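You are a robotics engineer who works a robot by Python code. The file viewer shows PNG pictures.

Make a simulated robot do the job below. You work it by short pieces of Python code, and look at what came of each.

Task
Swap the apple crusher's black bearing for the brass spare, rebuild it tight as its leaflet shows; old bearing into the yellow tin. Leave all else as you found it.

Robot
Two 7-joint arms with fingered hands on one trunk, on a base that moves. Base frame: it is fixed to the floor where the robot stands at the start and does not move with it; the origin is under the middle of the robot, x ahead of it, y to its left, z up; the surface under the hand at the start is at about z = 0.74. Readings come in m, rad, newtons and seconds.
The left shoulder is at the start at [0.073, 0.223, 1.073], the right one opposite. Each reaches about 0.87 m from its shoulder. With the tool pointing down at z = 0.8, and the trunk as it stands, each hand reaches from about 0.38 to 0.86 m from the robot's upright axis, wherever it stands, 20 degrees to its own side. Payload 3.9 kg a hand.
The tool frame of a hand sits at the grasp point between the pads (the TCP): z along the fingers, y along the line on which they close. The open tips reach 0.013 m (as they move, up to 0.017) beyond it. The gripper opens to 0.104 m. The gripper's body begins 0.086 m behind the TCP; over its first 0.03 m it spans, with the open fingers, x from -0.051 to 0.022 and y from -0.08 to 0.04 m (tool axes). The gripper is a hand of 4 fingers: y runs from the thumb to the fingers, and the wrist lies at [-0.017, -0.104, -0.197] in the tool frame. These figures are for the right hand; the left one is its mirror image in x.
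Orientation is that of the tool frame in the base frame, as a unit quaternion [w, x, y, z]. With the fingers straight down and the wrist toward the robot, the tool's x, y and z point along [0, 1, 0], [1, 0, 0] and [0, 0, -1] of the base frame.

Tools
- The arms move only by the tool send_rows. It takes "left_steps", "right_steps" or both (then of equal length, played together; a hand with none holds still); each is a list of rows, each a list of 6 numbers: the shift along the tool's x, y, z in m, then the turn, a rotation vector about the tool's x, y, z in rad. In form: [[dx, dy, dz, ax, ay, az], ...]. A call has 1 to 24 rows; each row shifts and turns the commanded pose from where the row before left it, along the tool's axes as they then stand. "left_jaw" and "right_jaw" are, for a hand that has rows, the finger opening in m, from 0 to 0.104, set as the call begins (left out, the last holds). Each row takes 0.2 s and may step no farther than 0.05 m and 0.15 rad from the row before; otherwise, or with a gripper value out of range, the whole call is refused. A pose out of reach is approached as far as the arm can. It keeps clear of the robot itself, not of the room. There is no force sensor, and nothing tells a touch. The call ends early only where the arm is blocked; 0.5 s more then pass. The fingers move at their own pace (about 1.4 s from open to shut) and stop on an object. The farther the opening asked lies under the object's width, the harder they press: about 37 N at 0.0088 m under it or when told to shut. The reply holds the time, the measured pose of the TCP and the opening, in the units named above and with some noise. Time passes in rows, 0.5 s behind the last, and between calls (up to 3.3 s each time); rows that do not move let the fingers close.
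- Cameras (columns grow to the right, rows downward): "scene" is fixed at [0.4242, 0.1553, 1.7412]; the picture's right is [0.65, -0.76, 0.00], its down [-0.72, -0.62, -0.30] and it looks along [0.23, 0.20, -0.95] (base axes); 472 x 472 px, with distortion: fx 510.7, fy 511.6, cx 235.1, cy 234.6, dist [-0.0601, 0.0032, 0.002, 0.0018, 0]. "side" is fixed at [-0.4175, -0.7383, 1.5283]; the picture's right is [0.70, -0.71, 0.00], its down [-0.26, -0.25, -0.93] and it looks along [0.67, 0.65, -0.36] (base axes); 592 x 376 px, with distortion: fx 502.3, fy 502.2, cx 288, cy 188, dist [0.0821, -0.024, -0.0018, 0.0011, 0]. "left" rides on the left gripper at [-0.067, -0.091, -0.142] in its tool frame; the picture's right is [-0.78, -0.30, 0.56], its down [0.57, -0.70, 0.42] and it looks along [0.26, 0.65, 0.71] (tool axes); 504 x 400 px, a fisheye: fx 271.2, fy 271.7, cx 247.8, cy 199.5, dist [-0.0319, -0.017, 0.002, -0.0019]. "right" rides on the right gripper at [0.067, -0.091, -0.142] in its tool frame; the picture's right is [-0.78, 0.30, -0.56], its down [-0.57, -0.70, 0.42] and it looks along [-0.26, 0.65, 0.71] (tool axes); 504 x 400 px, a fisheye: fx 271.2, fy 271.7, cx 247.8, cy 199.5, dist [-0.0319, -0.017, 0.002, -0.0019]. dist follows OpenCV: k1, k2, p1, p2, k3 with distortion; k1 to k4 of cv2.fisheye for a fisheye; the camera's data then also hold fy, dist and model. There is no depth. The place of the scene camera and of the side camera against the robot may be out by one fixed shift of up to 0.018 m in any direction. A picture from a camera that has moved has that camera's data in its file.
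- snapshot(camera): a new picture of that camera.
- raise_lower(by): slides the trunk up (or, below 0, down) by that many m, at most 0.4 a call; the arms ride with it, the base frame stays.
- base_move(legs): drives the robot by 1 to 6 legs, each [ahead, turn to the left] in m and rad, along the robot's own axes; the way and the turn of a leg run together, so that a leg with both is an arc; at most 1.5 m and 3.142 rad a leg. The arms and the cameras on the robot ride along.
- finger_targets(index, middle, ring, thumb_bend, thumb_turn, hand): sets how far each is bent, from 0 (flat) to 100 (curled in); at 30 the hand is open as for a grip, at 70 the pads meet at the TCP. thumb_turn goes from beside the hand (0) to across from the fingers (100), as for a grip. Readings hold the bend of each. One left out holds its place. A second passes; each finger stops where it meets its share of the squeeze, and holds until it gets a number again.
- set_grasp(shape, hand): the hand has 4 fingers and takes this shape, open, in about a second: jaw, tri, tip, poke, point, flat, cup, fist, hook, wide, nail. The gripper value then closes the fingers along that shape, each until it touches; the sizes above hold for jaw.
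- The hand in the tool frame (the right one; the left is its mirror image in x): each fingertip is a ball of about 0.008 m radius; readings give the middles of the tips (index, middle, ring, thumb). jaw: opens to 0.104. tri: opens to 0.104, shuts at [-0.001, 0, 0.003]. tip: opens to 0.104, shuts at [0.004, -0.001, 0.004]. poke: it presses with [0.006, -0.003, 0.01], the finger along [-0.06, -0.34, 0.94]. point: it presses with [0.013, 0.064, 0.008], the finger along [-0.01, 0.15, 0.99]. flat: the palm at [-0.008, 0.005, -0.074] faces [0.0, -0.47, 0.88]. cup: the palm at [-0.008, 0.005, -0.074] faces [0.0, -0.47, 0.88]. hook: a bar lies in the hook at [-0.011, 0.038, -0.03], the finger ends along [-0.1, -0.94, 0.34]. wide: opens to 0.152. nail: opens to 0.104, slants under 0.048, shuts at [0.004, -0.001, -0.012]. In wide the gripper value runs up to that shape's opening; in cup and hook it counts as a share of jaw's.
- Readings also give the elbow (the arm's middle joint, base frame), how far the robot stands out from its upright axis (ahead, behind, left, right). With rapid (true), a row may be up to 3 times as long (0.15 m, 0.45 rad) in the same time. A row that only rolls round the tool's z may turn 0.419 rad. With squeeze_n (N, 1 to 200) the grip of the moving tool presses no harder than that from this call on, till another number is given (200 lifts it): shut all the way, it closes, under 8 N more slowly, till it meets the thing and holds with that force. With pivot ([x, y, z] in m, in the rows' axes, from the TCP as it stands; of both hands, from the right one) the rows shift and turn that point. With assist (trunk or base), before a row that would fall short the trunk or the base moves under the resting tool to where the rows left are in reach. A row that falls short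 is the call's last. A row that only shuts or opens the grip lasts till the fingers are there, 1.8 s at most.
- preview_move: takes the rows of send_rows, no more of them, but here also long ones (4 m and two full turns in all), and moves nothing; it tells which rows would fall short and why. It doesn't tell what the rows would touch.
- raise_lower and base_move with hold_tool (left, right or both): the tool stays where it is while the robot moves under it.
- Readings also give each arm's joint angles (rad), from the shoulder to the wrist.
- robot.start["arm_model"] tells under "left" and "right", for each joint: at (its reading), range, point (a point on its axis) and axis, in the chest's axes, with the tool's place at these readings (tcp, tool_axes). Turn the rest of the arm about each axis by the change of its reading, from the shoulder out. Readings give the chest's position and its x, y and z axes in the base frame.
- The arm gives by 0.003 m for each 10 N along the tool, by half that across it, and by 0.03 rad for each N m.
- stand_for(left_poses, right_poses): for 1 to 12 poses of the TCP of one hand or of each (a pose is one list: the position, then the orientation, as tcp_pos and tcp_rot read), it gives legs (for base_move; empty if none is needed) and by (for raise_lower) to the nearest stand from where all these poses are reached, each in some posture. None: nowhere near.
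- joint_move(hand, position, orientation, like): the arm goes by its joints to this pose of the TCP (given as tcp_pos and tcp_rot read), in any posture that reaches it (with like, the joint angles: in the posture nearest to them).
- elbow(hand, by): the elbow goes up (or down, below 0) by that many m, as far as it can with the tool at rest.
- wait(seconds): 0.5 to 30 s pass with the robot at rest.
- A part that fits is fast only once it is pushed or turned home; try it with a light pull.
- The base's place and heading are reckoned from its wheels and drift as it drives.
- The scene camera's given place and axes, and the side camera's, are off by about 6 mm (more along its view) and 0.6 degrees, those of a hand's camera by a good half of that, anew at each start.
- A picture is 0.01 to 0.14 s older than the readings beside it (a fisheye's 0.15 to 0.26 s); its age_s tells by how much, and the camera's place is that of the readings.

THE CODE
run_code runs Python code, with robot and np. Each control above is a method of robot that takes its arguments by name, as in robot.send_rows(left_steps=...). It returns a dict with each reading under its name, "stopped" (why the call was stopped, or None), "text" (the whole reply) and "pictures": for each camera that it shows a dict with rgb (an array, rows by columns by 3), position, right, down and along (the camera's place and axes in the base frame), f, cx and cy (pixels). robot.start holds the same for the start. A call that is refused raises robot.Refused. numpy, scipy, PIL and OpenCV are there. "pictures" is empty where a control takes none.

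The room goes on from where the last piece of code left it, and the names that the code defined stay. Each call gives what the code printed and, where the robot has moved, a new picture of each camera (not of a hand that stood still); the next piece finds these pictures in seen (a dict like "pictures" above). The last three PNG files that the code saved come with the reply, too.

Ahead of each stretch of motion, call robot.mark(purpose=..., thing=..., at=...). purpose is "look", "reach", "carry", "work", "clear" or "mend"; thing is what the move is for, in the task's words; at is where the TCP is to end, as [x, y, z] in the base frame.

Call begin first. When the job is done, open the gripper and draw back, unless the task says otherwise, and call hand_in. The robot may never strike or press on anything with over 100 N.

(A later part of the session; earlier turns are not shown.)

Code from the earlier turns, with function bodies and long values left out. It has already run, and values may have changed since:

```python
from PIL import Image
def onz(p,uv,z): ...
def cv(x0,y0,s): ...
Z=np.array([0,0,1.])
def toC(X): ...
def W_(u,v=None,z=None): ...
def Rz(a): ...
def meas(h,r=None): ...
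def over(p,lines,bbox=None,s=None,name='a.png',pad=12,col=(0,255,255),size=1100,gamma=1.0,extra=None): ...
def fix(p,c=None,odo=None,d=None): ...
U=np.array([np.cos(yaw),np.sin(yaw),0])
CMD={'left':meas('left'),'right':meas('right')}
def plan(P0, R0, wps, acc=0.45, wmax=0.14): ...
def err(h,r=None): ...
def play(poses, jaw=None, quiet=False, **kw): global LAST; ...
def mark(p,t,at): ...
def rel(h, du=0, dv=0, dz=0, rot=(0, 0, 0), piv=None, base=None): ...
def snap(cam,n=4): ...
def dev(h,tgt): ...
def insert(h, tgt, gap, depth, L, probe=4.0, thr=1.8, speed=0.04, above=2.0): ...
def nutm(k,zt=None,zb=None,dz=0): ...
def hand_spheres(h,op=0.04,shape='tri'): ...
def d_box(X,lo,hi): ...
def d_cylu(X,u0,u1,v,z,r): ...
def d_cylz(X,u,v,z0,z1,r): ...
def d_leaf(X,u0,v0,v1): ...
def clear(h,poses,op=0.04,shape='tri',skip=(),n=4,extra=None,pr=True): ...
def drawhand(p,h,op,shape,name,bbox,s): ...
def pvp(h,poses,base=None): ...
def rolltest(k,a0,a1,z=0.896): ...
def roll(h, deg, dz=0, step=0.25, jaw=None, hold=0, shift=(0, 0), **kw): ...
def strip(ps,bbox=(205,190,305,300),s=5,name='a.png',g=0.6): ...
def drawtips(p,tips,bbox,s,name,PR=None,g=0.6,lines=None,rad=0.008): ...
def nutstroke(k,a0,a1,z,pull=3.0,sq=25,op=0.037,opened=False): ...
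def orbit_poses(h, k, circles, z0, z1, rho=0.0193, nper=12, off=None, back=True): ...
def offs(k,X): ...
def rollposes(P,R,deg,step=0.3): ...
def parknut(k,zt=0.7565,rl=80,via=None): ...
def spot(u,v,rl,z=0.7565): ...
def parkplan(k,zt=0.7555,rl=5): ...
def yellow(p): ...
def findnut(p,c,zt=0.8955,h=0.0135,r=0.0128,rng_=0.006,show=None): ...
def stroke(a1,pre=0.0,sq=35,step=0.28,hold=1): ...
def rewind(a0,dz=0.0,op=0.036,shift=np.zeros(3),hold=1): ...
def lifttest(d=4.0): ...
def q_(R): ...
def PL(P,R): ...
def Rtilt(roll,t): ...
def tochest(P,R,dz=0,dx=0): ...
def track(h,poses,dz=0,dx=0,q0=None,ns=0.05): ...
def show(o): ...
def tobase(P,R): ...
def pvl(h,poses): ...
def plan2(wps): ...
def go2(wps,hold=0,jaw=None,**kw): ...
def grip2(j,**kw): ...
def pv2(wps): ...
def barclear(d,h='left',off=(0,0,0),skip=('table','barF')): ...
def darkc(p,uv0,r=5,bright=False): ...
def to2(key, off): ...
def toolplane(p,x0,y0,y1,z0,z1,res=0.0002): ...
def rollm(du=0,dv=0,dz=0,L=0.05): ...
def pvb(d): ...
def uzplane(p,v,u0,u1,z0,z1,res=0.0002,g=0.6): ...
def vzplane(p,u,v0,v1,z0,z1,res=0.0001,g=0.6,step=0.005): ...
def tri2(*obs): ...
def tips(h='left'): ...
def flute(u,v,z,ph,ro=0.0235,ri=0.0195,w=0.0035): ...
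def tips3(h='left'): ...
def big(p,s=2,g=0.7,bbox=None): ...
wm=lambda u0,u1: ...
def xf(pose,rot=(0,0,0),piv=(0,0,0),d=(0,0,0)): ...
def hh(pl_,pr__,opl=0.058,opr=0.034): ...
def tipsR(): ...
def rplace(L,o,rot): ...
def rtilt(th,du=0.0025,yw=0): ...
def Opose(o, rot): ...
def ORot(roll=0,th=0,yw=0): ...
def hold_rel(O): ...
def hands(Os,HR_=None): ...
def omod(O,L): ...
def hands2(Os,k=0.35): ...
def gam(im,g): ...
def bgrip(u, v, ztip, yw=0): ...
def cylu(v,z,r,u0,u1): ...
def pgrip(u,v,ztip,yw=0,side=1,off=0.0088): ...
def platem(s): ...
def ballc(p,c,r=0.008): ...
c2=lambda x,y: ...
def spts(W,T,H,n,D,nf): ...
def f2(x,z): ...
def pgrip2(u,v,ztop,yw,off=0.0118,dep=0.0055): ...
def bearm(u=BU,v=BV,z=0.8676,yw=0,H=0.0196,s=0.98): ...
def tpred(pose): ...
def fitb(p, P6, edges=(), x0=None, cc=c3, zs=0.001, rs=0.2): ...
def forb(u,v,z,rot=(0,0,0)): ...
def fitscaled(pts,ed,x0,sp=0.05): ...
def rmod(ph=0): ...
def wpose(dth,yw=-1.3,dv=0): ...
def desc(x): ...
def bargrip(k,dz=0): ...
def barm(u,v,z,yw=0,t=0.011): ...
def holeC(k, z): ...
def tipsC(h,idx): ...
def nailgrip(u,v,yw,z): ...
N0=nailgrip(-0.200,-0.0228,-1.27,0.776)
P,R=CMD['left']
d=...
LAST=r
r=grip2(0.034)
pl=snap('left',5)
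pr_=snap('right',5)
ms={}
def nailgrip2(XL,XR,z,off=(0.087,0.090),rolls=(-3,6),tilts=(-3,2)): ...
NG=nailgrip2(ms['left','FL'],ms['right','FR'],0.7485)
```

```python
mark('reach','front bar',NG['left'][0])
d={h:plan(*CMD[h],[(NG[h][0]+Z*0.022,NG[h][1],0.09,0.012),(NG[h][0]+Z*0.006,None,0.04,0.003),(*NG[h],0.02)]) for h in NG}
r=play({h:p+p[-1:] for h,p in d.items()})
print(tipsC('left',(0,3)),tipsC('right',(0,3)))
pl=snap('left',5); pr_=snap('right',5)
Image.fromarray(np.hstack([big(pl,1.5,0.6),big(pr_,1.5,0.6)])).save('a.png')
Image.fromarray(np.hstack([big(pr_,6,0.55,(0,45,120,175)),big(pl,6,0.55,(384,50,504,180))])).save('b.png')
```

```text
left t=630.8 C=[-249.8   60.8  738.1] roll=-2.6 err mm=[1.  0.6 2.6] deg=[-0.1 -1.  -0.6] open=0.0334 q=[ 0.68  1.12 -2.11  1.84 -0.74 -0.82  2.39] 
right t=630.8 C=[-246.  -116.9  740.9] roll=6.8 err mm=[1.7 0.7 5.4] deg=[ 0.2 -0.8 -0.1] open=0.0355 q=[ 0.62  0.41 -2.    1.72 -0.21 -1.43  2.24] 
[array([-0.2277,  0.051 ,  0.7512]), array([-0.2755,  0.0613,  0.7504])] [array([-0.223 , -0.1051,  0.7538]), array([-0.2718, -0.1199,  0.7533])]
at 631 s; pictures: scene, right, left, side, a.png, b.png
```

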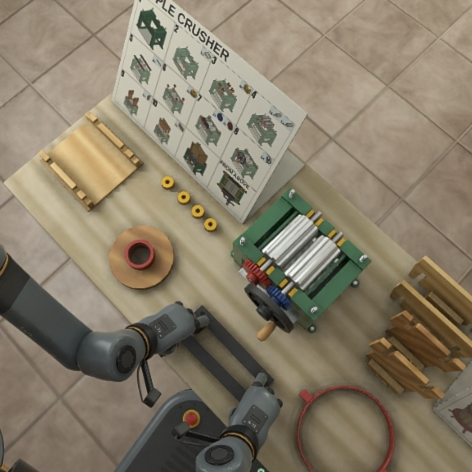

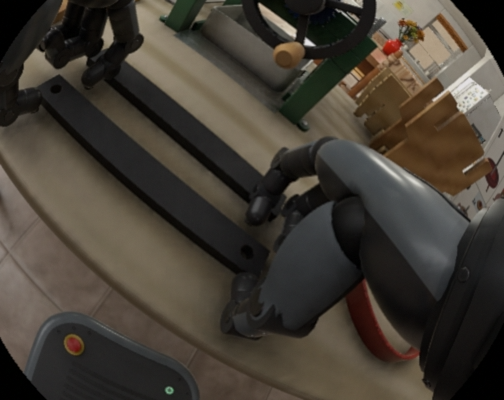

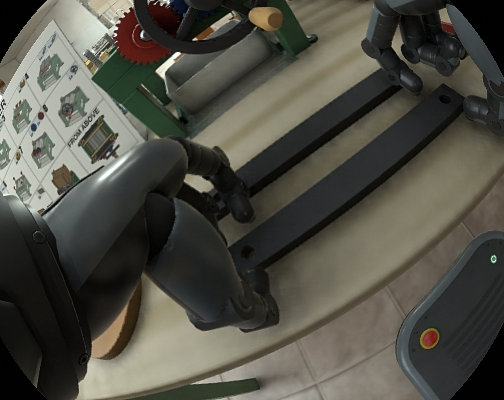

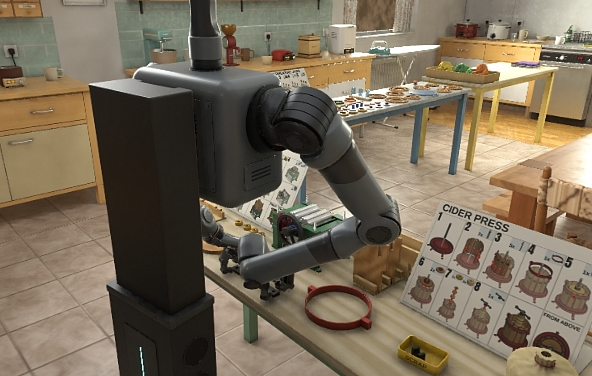

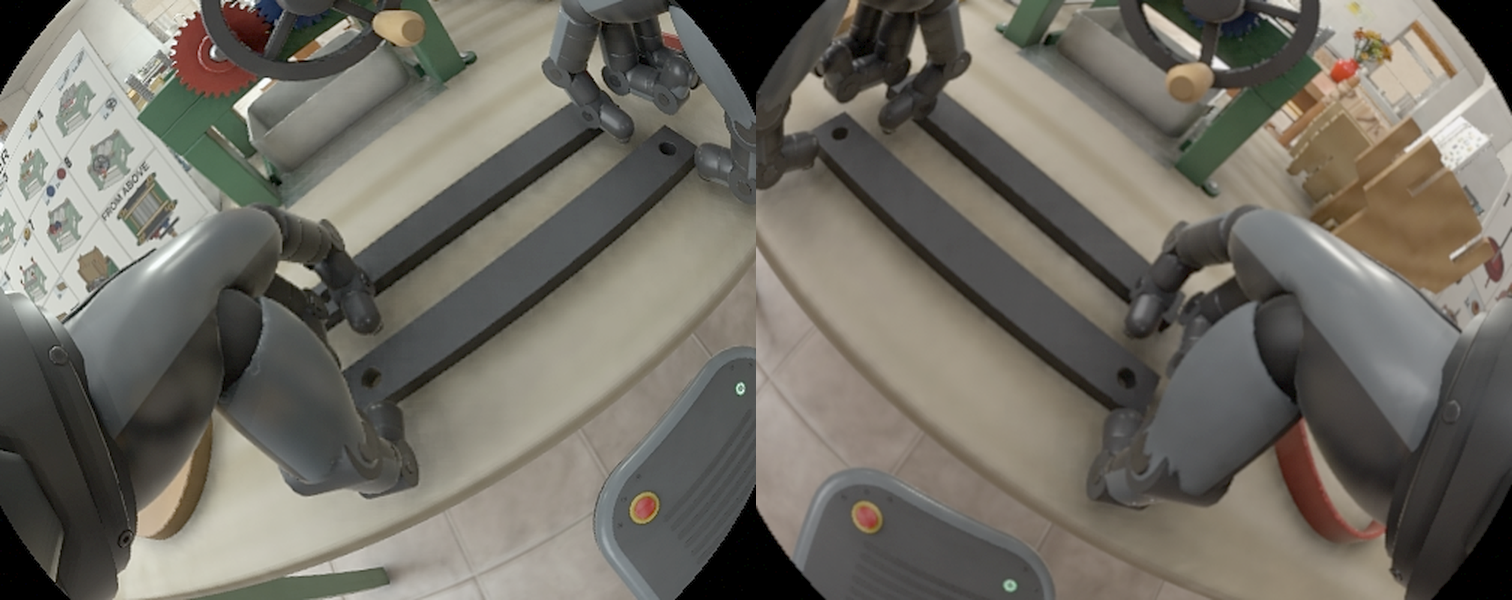

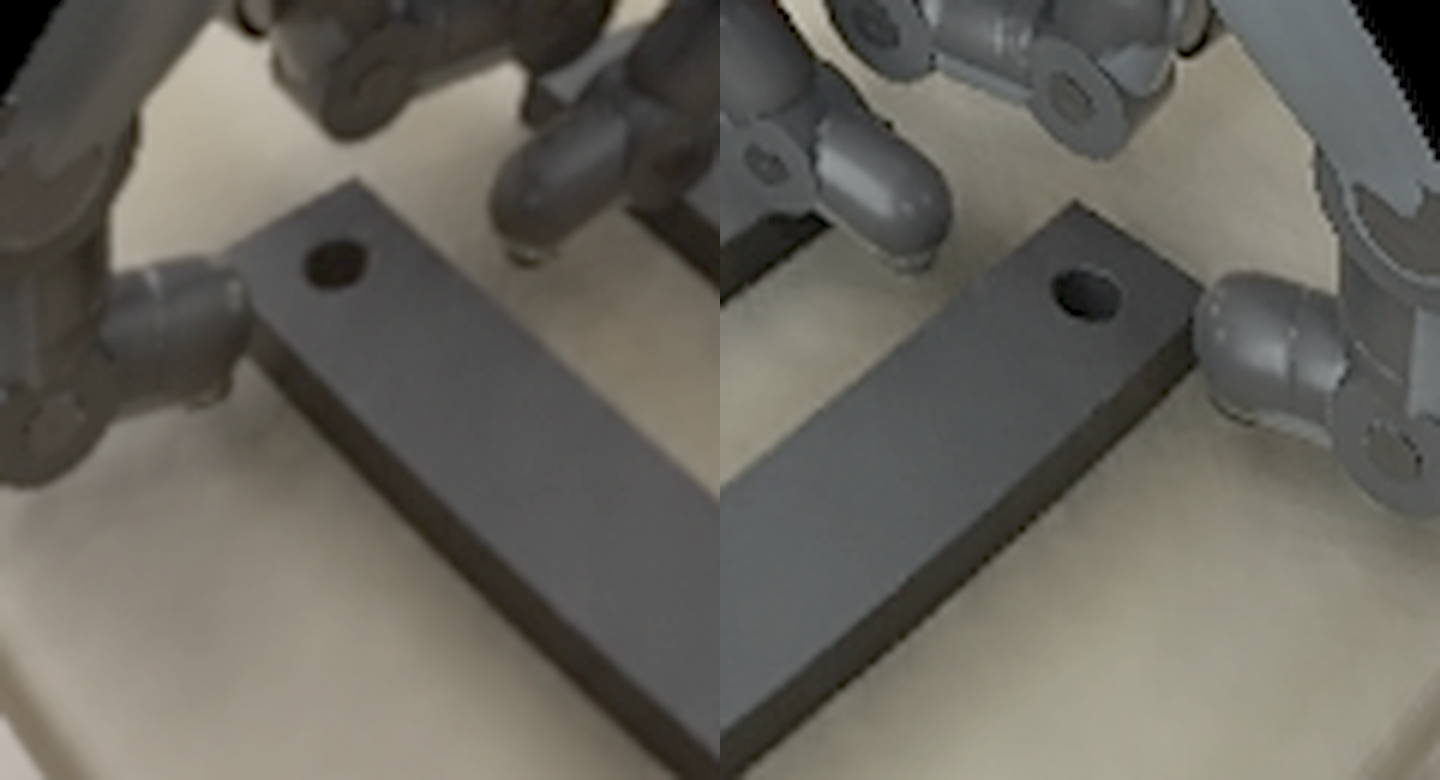

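```python
import inspect
pl=snap('left'); pr=snap('right'); ps=snap('scene'); 
Image.fromarray(big(pl,2.2)).save('a.png'); Image.fromarray(big(pr,2.2)).save('b.png'); Image.fromarray(big(ps,2.2)).save('c.png')
for h in ('left','right'):
    print(h,desc(CMD[h]),desc(meas(h)),err(h))
    print([ (t*1000).round(1).tolist() for t in tipsC(h,[0,1,2,3])])
print(LAST['text'])
```

```text
left ([-250.8, 60.2, 735.5], [-3.0, -0.1, -2.1]) ([-249.8, 60.8, 738.1], [-3.0, -1.1, -2.7]) (array([0.9871, 0.5759, 2.6416]), array([-0.056 , -1.0095, -0.5656]))
[[-227.7, 51.0, 751.2], [-254.1, 74.6, 783.6], [-256.5, 93.4, 790.5], [-275.5, 61.3, 750.4]]
right ([-247.7, -117.5, 735.5], [2.0, -0.1, 6.9]) ([-246.0, -116.9, 740.9], [2.1, -0.9, 6.8]) (array([1.6719, 0.6655, 5.3628]), array([ 0.1943, -0.7839, -0.1188]))
[[-223.0, -105.1, 753.8], [-248.2, -129.9, 786.0], [-250.1, -150.1, 793.8], [-271.8, -119.9, 753.3]]
time_s: 630.8
left_tcp_pos: [0.4261, 0.2999, 0.7381]
left_tcp_rot: [0.025, 0.751, 0.66, -0.013]
left_opening: 0.0334
left_shape: nail
left_bend: [70.0, 93.0, 95.0, 50.0, 100.0]
left_fingertips: [[-0.0094, 0.0228, -0.0122], [0.0112, -0.004, -0.0462], [0.0294, -0.0071, -0.0542], [-0.0014, -0.0255, -0.0128]]
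left_joint angles: [0.684, 1.115, -2.107, 1.836, -0.74, -0.82, 2.386]
left_elbow: [0.3087, 0.5479, 1.208]
right_tcp_pos: [0.4153, 0.1225, 0.7409]
right_tcp_rot: [-0.007, 0.694, 0.72, 0.019]
right_opening: 0.0355
right_shape: nail
right_bend: [68.0, 93.0, 95.0, 49.0, 100.0]
right_fingertips: [[0.0094, 0.0244, -0.0121], [-0.011, -0.0029, -0.0456], [-0.0306, -0.0071, -0.0542], [0.0005, -0.0258, -0.0128]]
right_joint angles: [0.618, 0.412, -2.004, 1.716, -0.208, -1.426, 2.244]
right_elbow: [0.4014, -0.2019, 1.0857]
left joints allow a turn about the tool's z of: [0.873, -2.967]
right joints allow a turn about the tool's z of: [1.222, -5.236]
trunk travel left (down, up): [-0.765, 0.175]
robot x, y, heading: [0.1419, 0.0747, 0.083]
stands out: [0.368, 0.243, 0.537, 0.373]
chest position: [0.1364, 0.075, 1.3119]
chest axes: [[0.9967, 0.081, 0.0018], [-0.081, 0.9967, 0.0004], [-0.0018, -0.0005, 1.0]]
at 631 s; pictures: a.png, b.png, c.png
```

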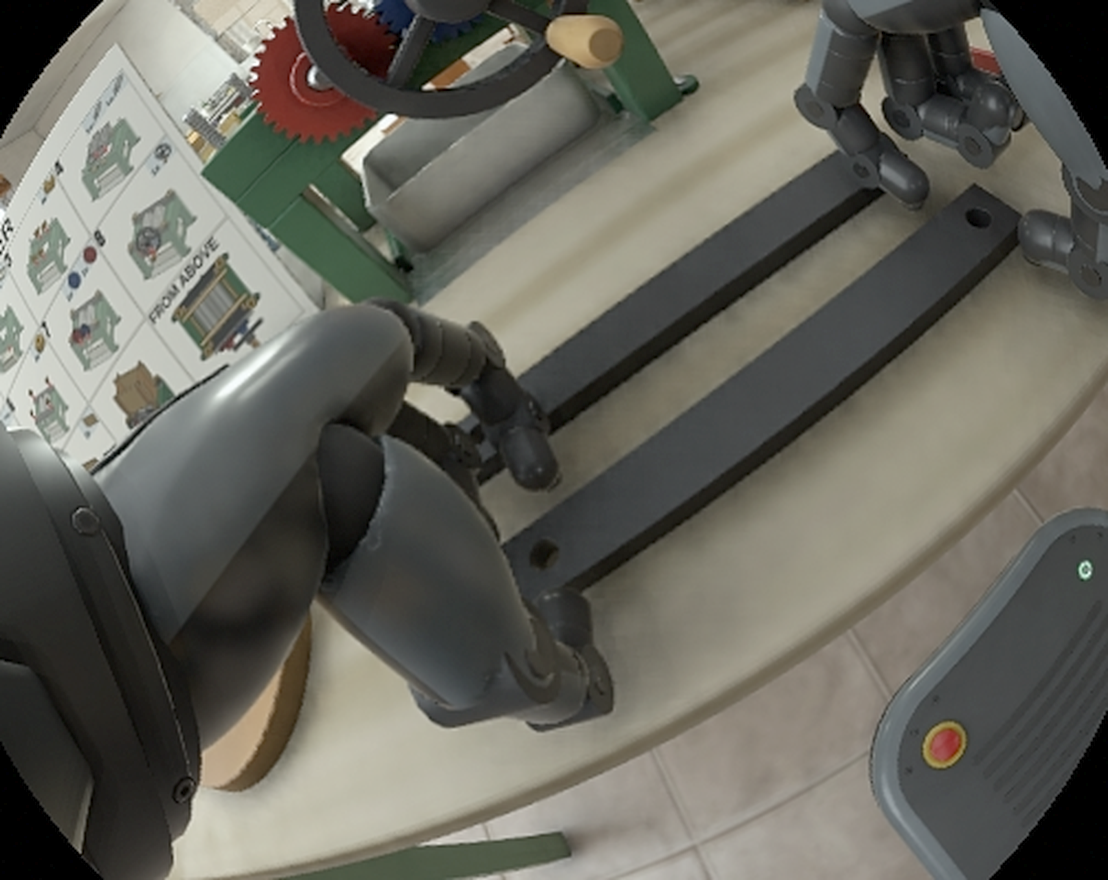

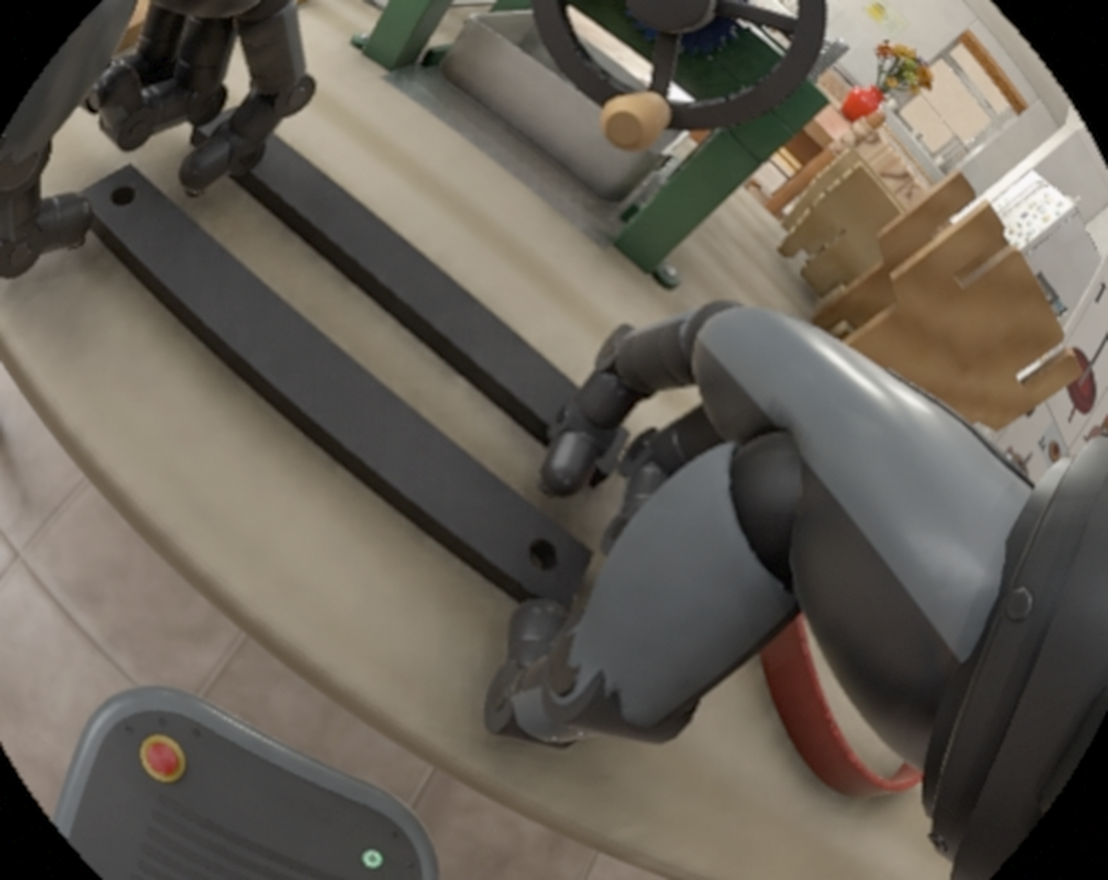

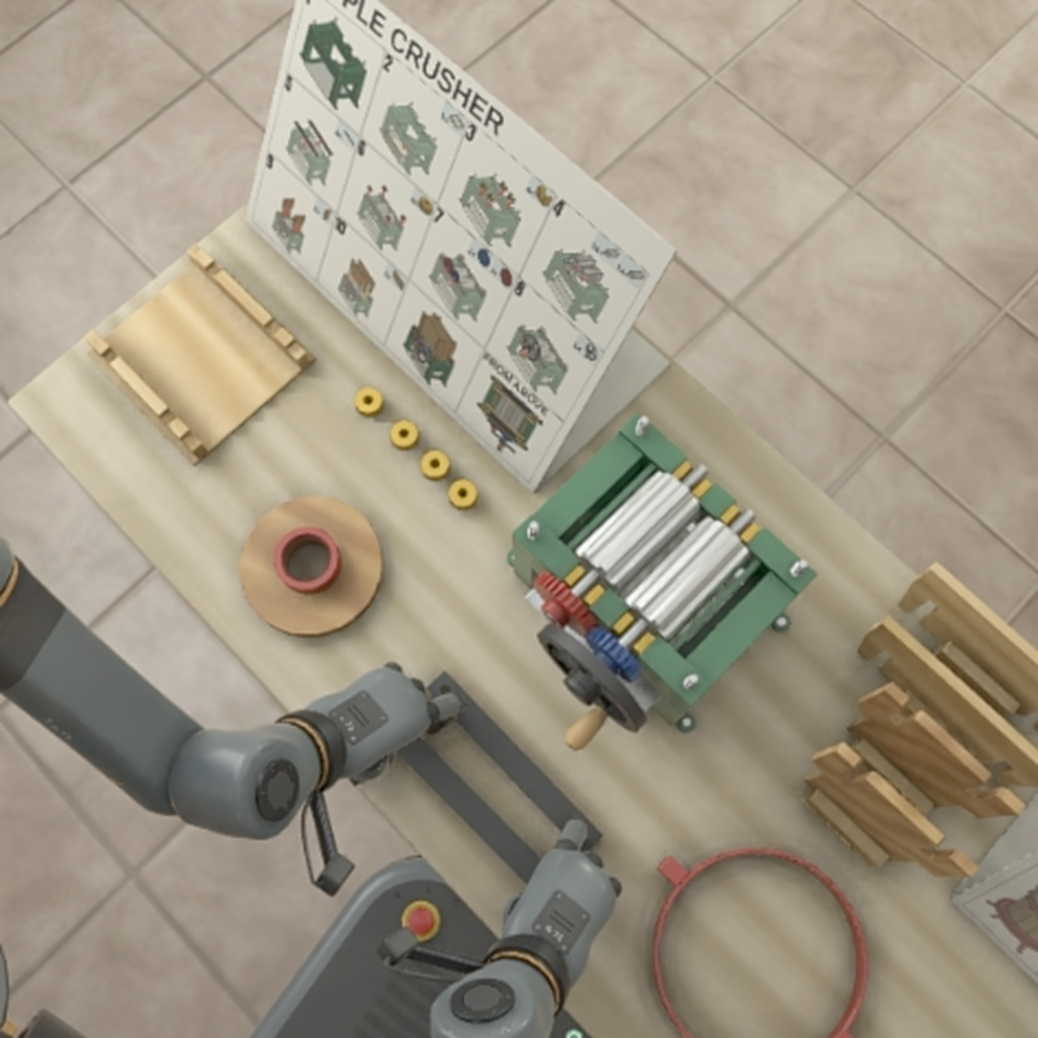

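```python
pl=snap('left',8); pr=snap('right',8)
Image.fromarray(big(pl,7,0.6,(350,30,504,150))).save('a.png'); Image.fromarray(big(pr,7,0.6,(0,20,154,140))).save('b.png')
a=big(pl,4,0.55,(190,130,300,340)); b=big(pr,4,0.55,(205,130,315,340))
Image.fromarray(np.hstack([a,b])).save('c.png')
```

```text
at 631 s; pictures: a.png, b.png, c.png
```

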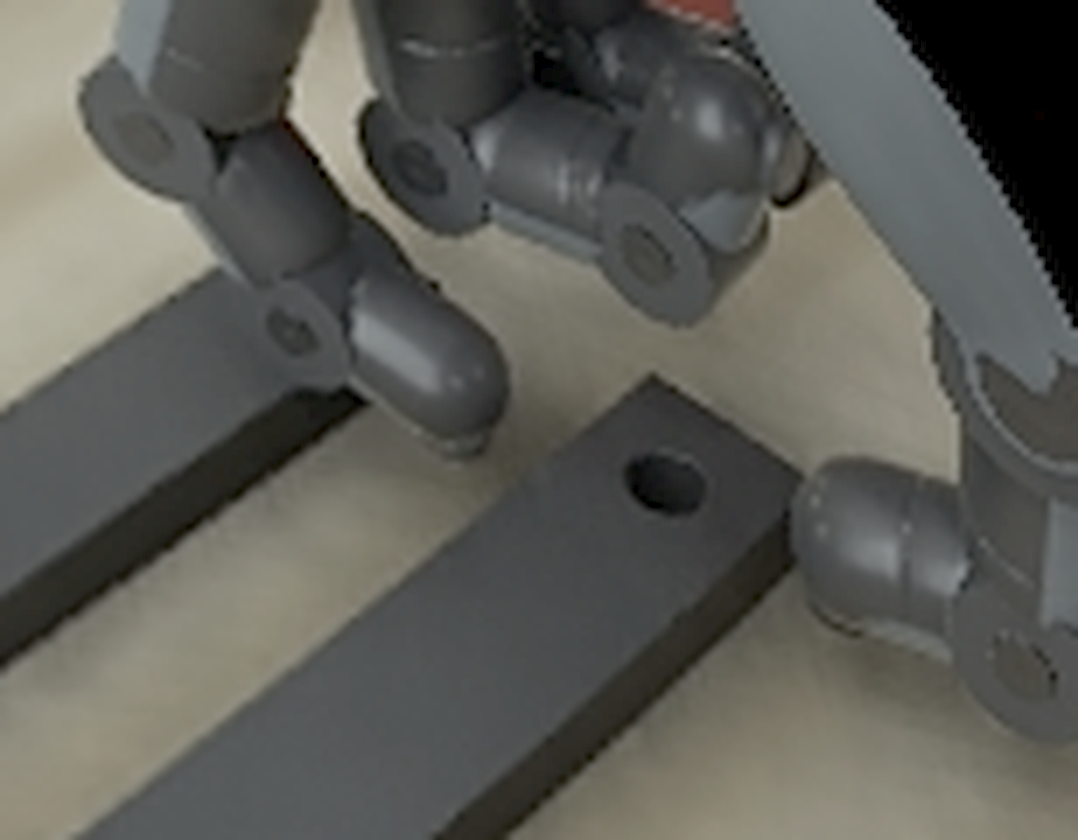

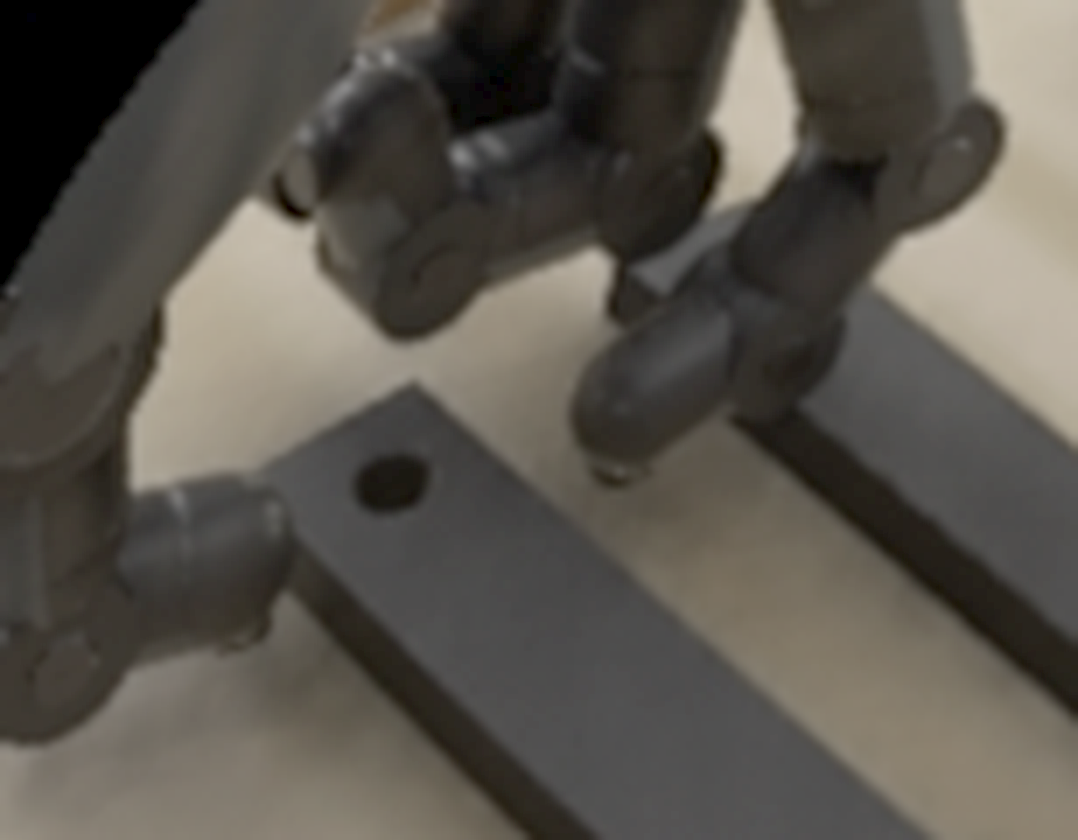

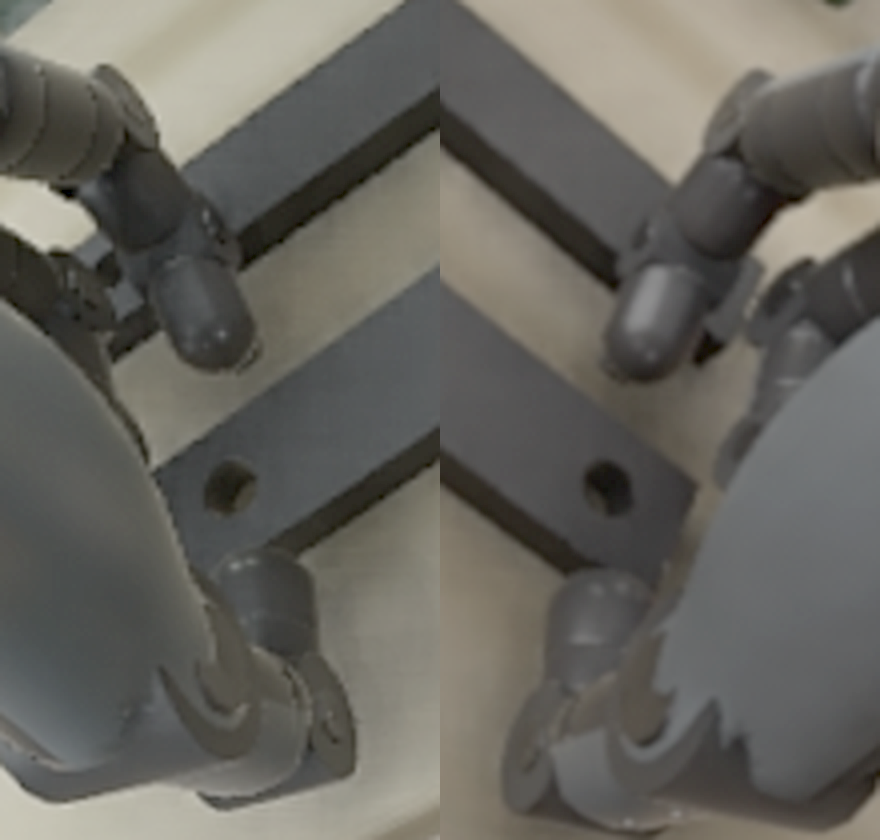

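```python
mark('reach','front bar',CMD['right'][0]+[0,0,0.003])
pL=rel('left',0,0,1.0); pR=rel('right',-1.5,0,3.0)
play({'left':[pL]*8,'right':[pR]*8},{'left':0.0,'right':0.0},squeeze_n=10)
def show2():
    global pl,pr
    pl=snap('left',6); pr=snap('right',6)
    Image.fromarray(big(pl,7,0.6,(350,30,504,150))).save('a.png'); Image.fromarray(big(pr,7,0.6,(0,20,154,140))).save('b.png')
    a=big(pl,4,0.55,(190,130,300,340)); b=big(pr,4,0.55,(205,130,315,340))
    Image.fromarray(np.hstack([a,b])).save('c.png')
    for h in ('left','right'):
        print(h,LAST[h+'_opening'],LAST[h+'_bend'],[ (t*1000).round(1).tolist() for t in tipsC(h,[0,3])])
show2()
```

```text
left t=632.8 C=[-250.4   60.5  736.3] roll=-2.2 err mm=[ 0.3  0.2 -0.2] deg=[ 0.1 -0.  -0.1] open=0.0195 q=[ 0.7   1.11 -2.12  1.83 -0.72 -0.83  2.38] 
right t=632.8 C=[-249.3 -117.5  738.9] roll=6.8 err mm=[-0.2 -0.   0.4] deg=[ 0.  -0.1 -0.1] open=0.0229 q=[ 0.61  0.41 -2.    1.72 -0.2  -1.43  2.24] 
left 0.0195 [72.0, 100.0, 100.0, 50.0, 100.0] [[-235.2, 51.6, 747.4], [-271.6, 61.0, 749.2]]
right 0.0229 [72.0, 99.0, 100.0, 50.0, 100.0] [[-232.4, -106.4, 751.2], [-269.6, -119.7, 752.4]]
at 633 s; pictures: scene, right, left, side, a.png, b.png, c.png
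```

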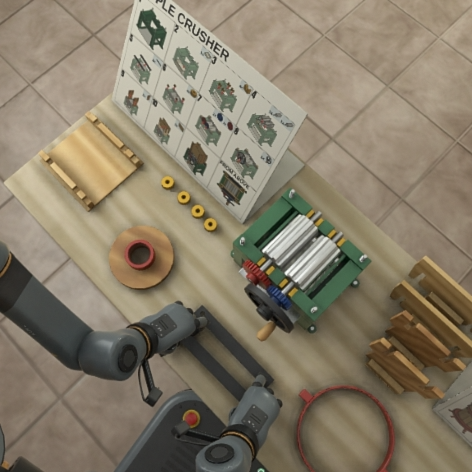

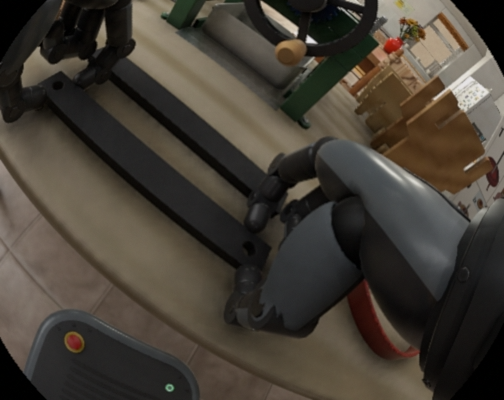

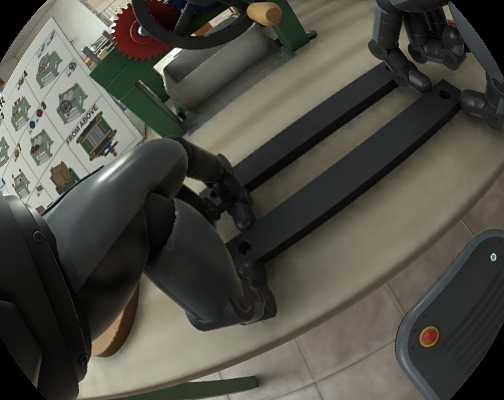

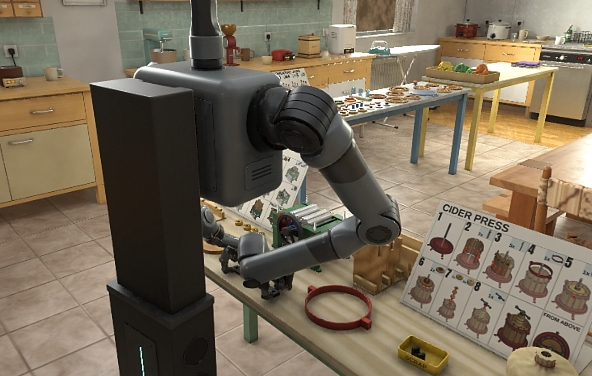

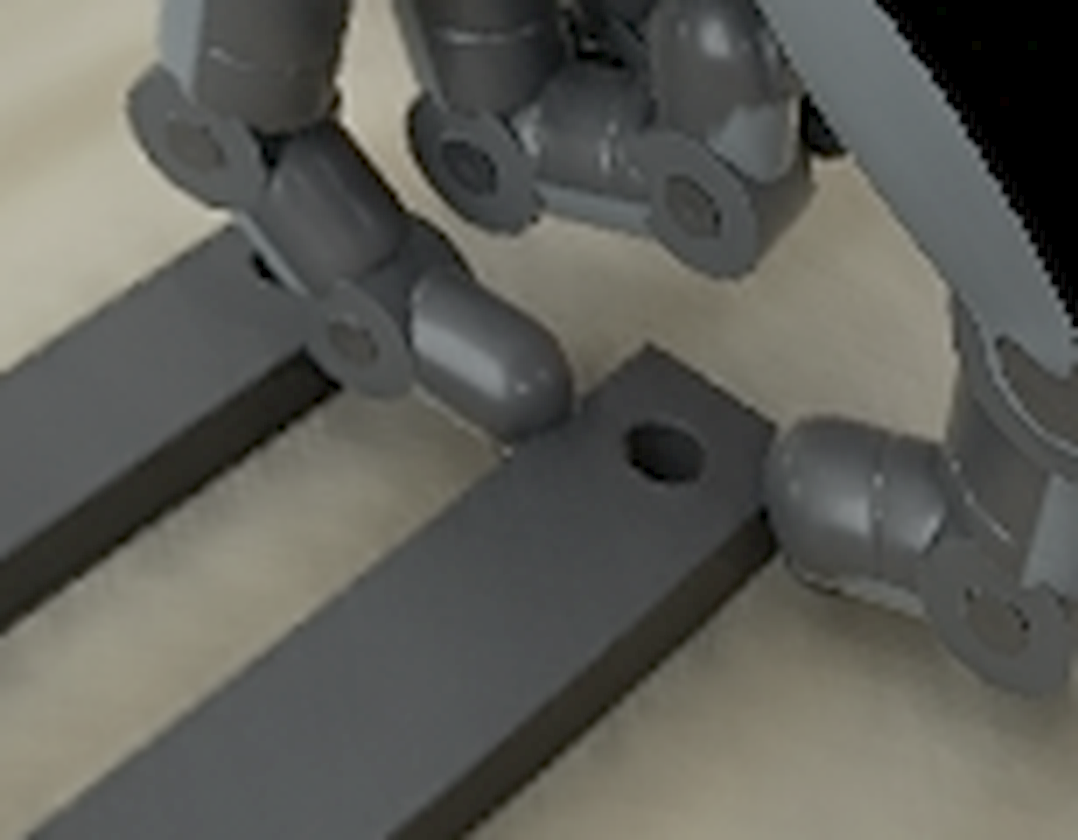

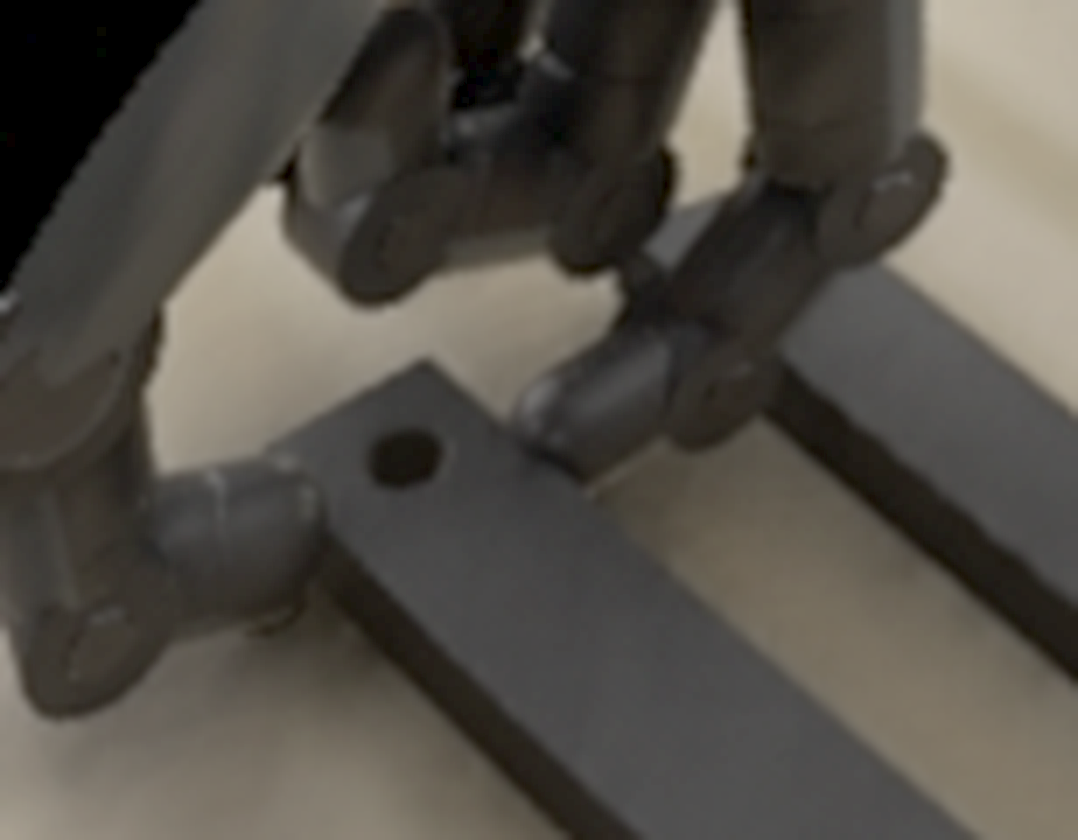

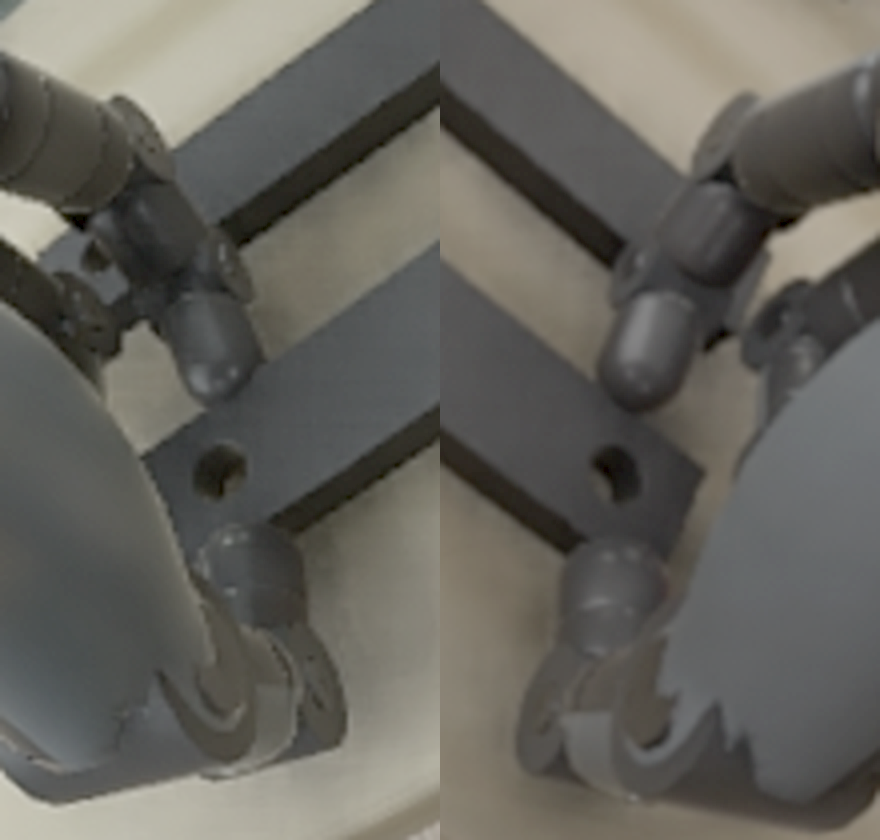

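```python
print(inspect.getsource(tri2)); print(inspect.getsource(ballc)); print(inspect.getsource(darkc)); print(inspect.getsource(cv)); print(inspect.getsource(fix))
fl,fr=fix(pl),fix(pr)
A=cv(350,30,7); B=cv(0,20,7); CL=cv(190,130,4); CR=cv(205,130,4)
def T2(a,b):
    r=tri2(fl,a,fr,b); return r
for n,a,b in [('holeR',A(665,453),CR(615-440,473)),('holeL',CL(221,471),B(404,457)),
              ('R index ball',A(510,382),CR(640-440,368)),('R thumb ball',A(835,492),CR(614-440,588)),
              ('L index ball',CL(218,362),B(572,428)),('L thumb ball',CL(250,574),B(260,520))]:
    print(n,T2(a,b))
```

```text
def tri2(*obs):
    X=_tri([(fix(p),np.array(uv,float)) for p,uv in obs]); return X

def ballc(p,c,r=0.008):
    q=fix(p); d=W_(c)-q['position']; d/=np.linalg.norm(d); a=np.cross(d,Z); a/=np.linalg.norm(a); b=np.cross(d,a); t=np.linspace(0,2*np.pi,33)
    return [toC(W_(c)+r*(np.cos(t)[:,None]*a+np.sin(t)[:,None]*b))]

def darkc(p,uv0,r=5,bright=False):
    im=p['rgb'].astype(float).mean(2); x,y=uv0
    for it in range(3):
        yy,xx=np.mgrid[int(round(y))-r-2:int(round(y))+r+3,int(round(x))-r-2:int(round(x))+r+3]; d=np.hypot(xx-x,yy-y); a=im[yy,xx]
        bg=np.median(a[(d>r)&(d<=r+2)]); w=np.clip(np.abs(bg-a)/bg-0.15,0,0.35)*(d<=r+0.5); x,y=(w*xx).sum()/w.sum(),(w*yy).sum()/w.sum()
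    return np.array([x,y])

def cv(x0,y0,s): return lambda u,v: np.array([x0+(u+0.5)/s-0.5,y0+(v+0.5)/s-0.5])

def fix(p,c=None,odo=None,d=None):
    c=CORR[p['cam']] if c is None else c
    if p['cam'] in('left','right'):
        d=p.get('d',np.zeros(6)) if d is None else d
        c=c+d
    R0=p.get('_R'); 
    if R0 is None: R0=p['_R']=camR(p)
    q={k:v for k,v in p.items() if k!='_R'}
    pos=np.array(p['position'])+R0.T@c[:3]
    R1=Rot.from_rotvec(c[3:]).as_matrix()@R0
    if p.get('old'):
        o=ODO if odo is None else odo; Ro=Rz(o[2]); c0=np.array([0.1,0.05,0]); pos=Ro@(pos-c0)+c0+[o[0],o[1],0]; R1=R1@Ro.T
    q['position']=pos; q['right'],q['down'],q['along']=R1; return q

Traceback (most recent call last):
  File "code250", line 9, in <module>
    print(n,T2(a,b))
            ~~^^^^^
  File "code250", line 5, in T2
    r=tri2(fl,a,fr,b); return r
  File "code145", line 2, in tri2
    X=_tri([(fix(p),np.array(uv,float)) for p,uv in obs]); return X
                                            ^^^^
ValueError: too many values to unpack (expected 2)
at 633 s; pictures: none, as the robot has not moved
```

```python
for n,a,b in [('holeR',A(665,453),CR(615-440,473)),('holeL',CL(221,471),B(404,457)),
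              ('R index ball',A(510,382),CR(640-440,368)),('R thumb ball',A(835,492),CR(614-440,588)),
              ('L index ball',CL(218,362),B(572,428)),('L thumb ball',CL(250,574),B(260,520))]:
    X=tri2((pl,a),(pr,b)); print(n,X)
for h in ('left','right'): print(h,[ (t*1000).round(1).tolist() for t in tipsC(h,[0,3])])
tl=tipsC('left',[0,3]); tr=tipsC('right',[0,3])
a=over(pl,sum([ballc(pl,c,0.007) for c in tr],[]),bbox=(380,60,504,140),s=8,gamma=0.55,name=None)
b=over(pr,sum([ballc(pr,c,0.007) for c in tl],[]),bbox=(0,50,124,130),s=8,gamma=0.55,name=None)
Image.fromarray(np.vstack([a,b])).save('a.png')
```

```text
holeR (array([0.4139, 0.1247, 0.7479]), array([-0.049 , -0.0622, -0.0459,  0.0557]))
holeL (array([0.4223, 0.2979, 0.7525]), array([-0.0406, -0.0637, -0.0625,  0.0581]))
R index ball (array([0.433 , 0.1283, 0.7491]), array([-0.2917, -0.4102, -0.3051,  0.3535]))
R thumb ball (array([0.3941, 0.1194, 0.752 ]), array([ 0.1091,  0.1213,  0.0881, -0.114 ]))
L index ball (array([0.4419, 0.2907, 0.7494]), array([ 0.1901,  0.281 ,  0.2582, -0.269 ]))
L thumb ball (array([0.404 , 0.3007, 0.7542]), array([-0.2972, -0.5016, -0.5281,  0.4261]))
left [[-235.2, 51.6, 747.4], [-271.6, 61.0, 749.2]]
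right [[-232.4, -106.4, 751.2], [-269.6, -119.7, 752.4]]
at 633 s; pictures: a.png
```

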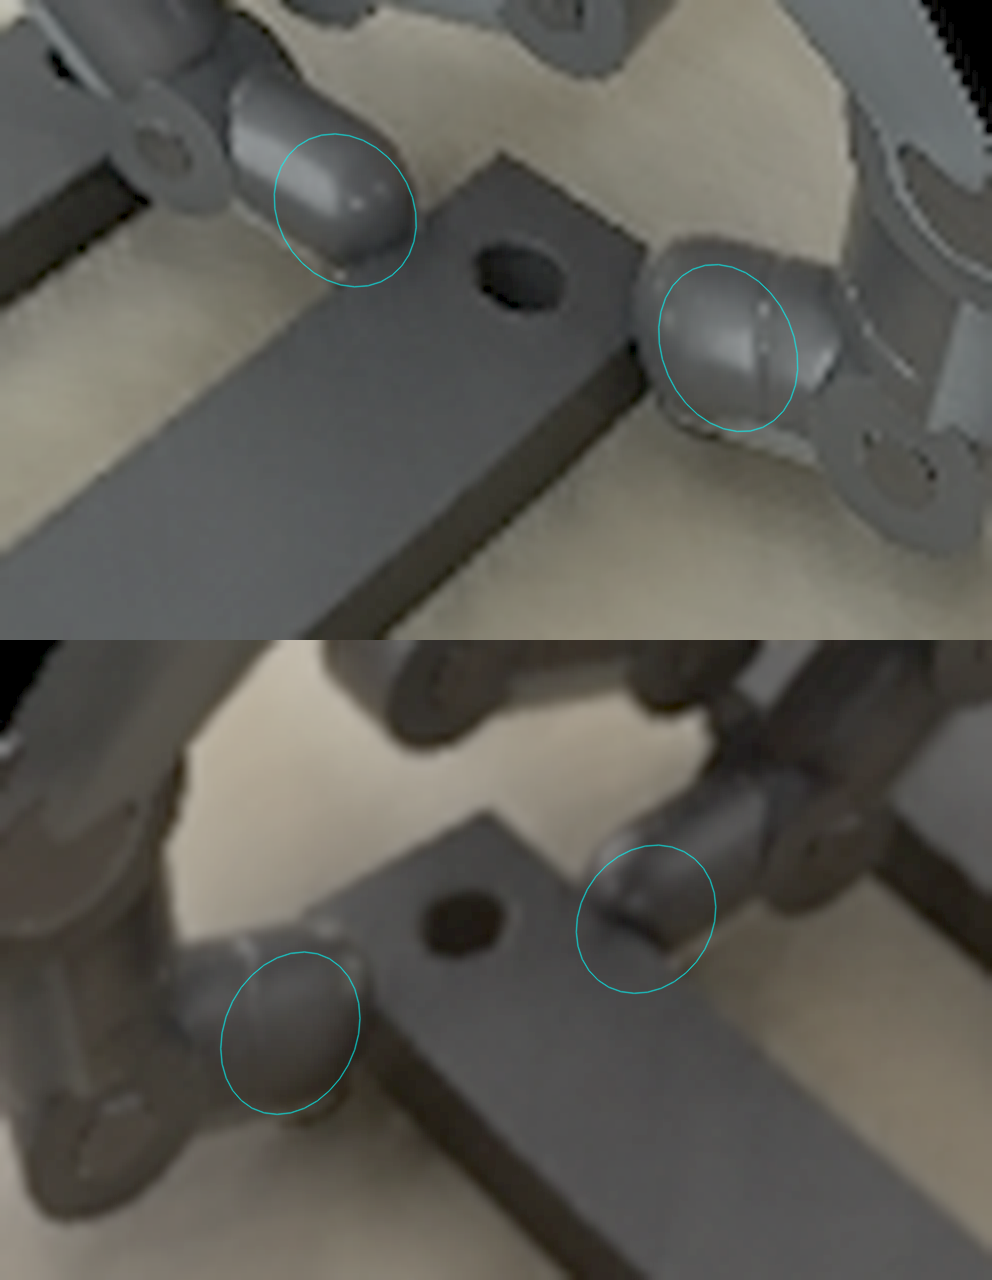

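```python
mark('mend','front bar',CMD['right'][0]-0.007*U-0.006*Z)
go2([((-0.007,0,0),0.004,0)])
piv={'left':(-0.2604,0.056,0.748),'right':(-0.258,-0.113,0.751)}
tg={'left':rel('left',-1.5,0,-3.6,rot=(0,-2.5,0),piv=piv['left']),'right':rel('right',-1,0,-6.2,rot=(0,-2.5,0),piv=piv['right'])}
P={h:[CMD[h]]*2+plan(*CMD[h],[(tg[h][0],tg[h][1],0.003,0)]) for h in tg}
play({h:P[h]+P[h][-1:] for h in P},{'left':0.030,'right':0.030})
show2()
```

```text
left t=634.9 C=[-256.7   60.3  737.1] roll=-2.2 err mm=[1.1 0.  0.6] deg=[ 0.1 -0.  -0.1] open=0.0192 q=[ 0.69  1.12 -2.12  1.84 -0.73 -0.83  2.39] 
right t=634.9 C=[-255.3 -116.5  738.7] roll=6.5 err mm=[0.8 1.  0.2] deg=[-0.1 -0.2 -0.4] open=0.0230 q=[ 0.62  0.4  -2.02  1.73 -0.19 -1.44  2.26] 
left t=639.0 C=[-256.5   61.4  735. ] roll=-2.4 err mm=[2.2 1.1 2. ] deg=[ 0.1  0.1 -0.3] open=0.0306 q=[ 0.66  1.11 -2.11  1.82 -0.79 -0.86  2.42] 
right t=639.0 C=[-256.1 -116.4  734. ] roll=7.2 err mm=[0.6 1.1 1.6] deg=[ 0.2 -0.1  0.3] open=0.0303 q=[ 0.61  0.38 -2.04  1.69 -0.24 -1.46  2.27] 
left 0.0306 [71.0, 93.0, 95.0, 50.0, 100.0] [[-235.8, 51.6, 748.5], [-279.9, 63.0, 747.5]]
right 0.0303 [71.0, 93.0, 95.0, 50.0, 100.0] [[-236.7, -105.1, 747.1], [-279.4, -119.0, 746.4]]
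at 639 s; pictures: scene, right, left, side, a.png, b.png, c.png
```

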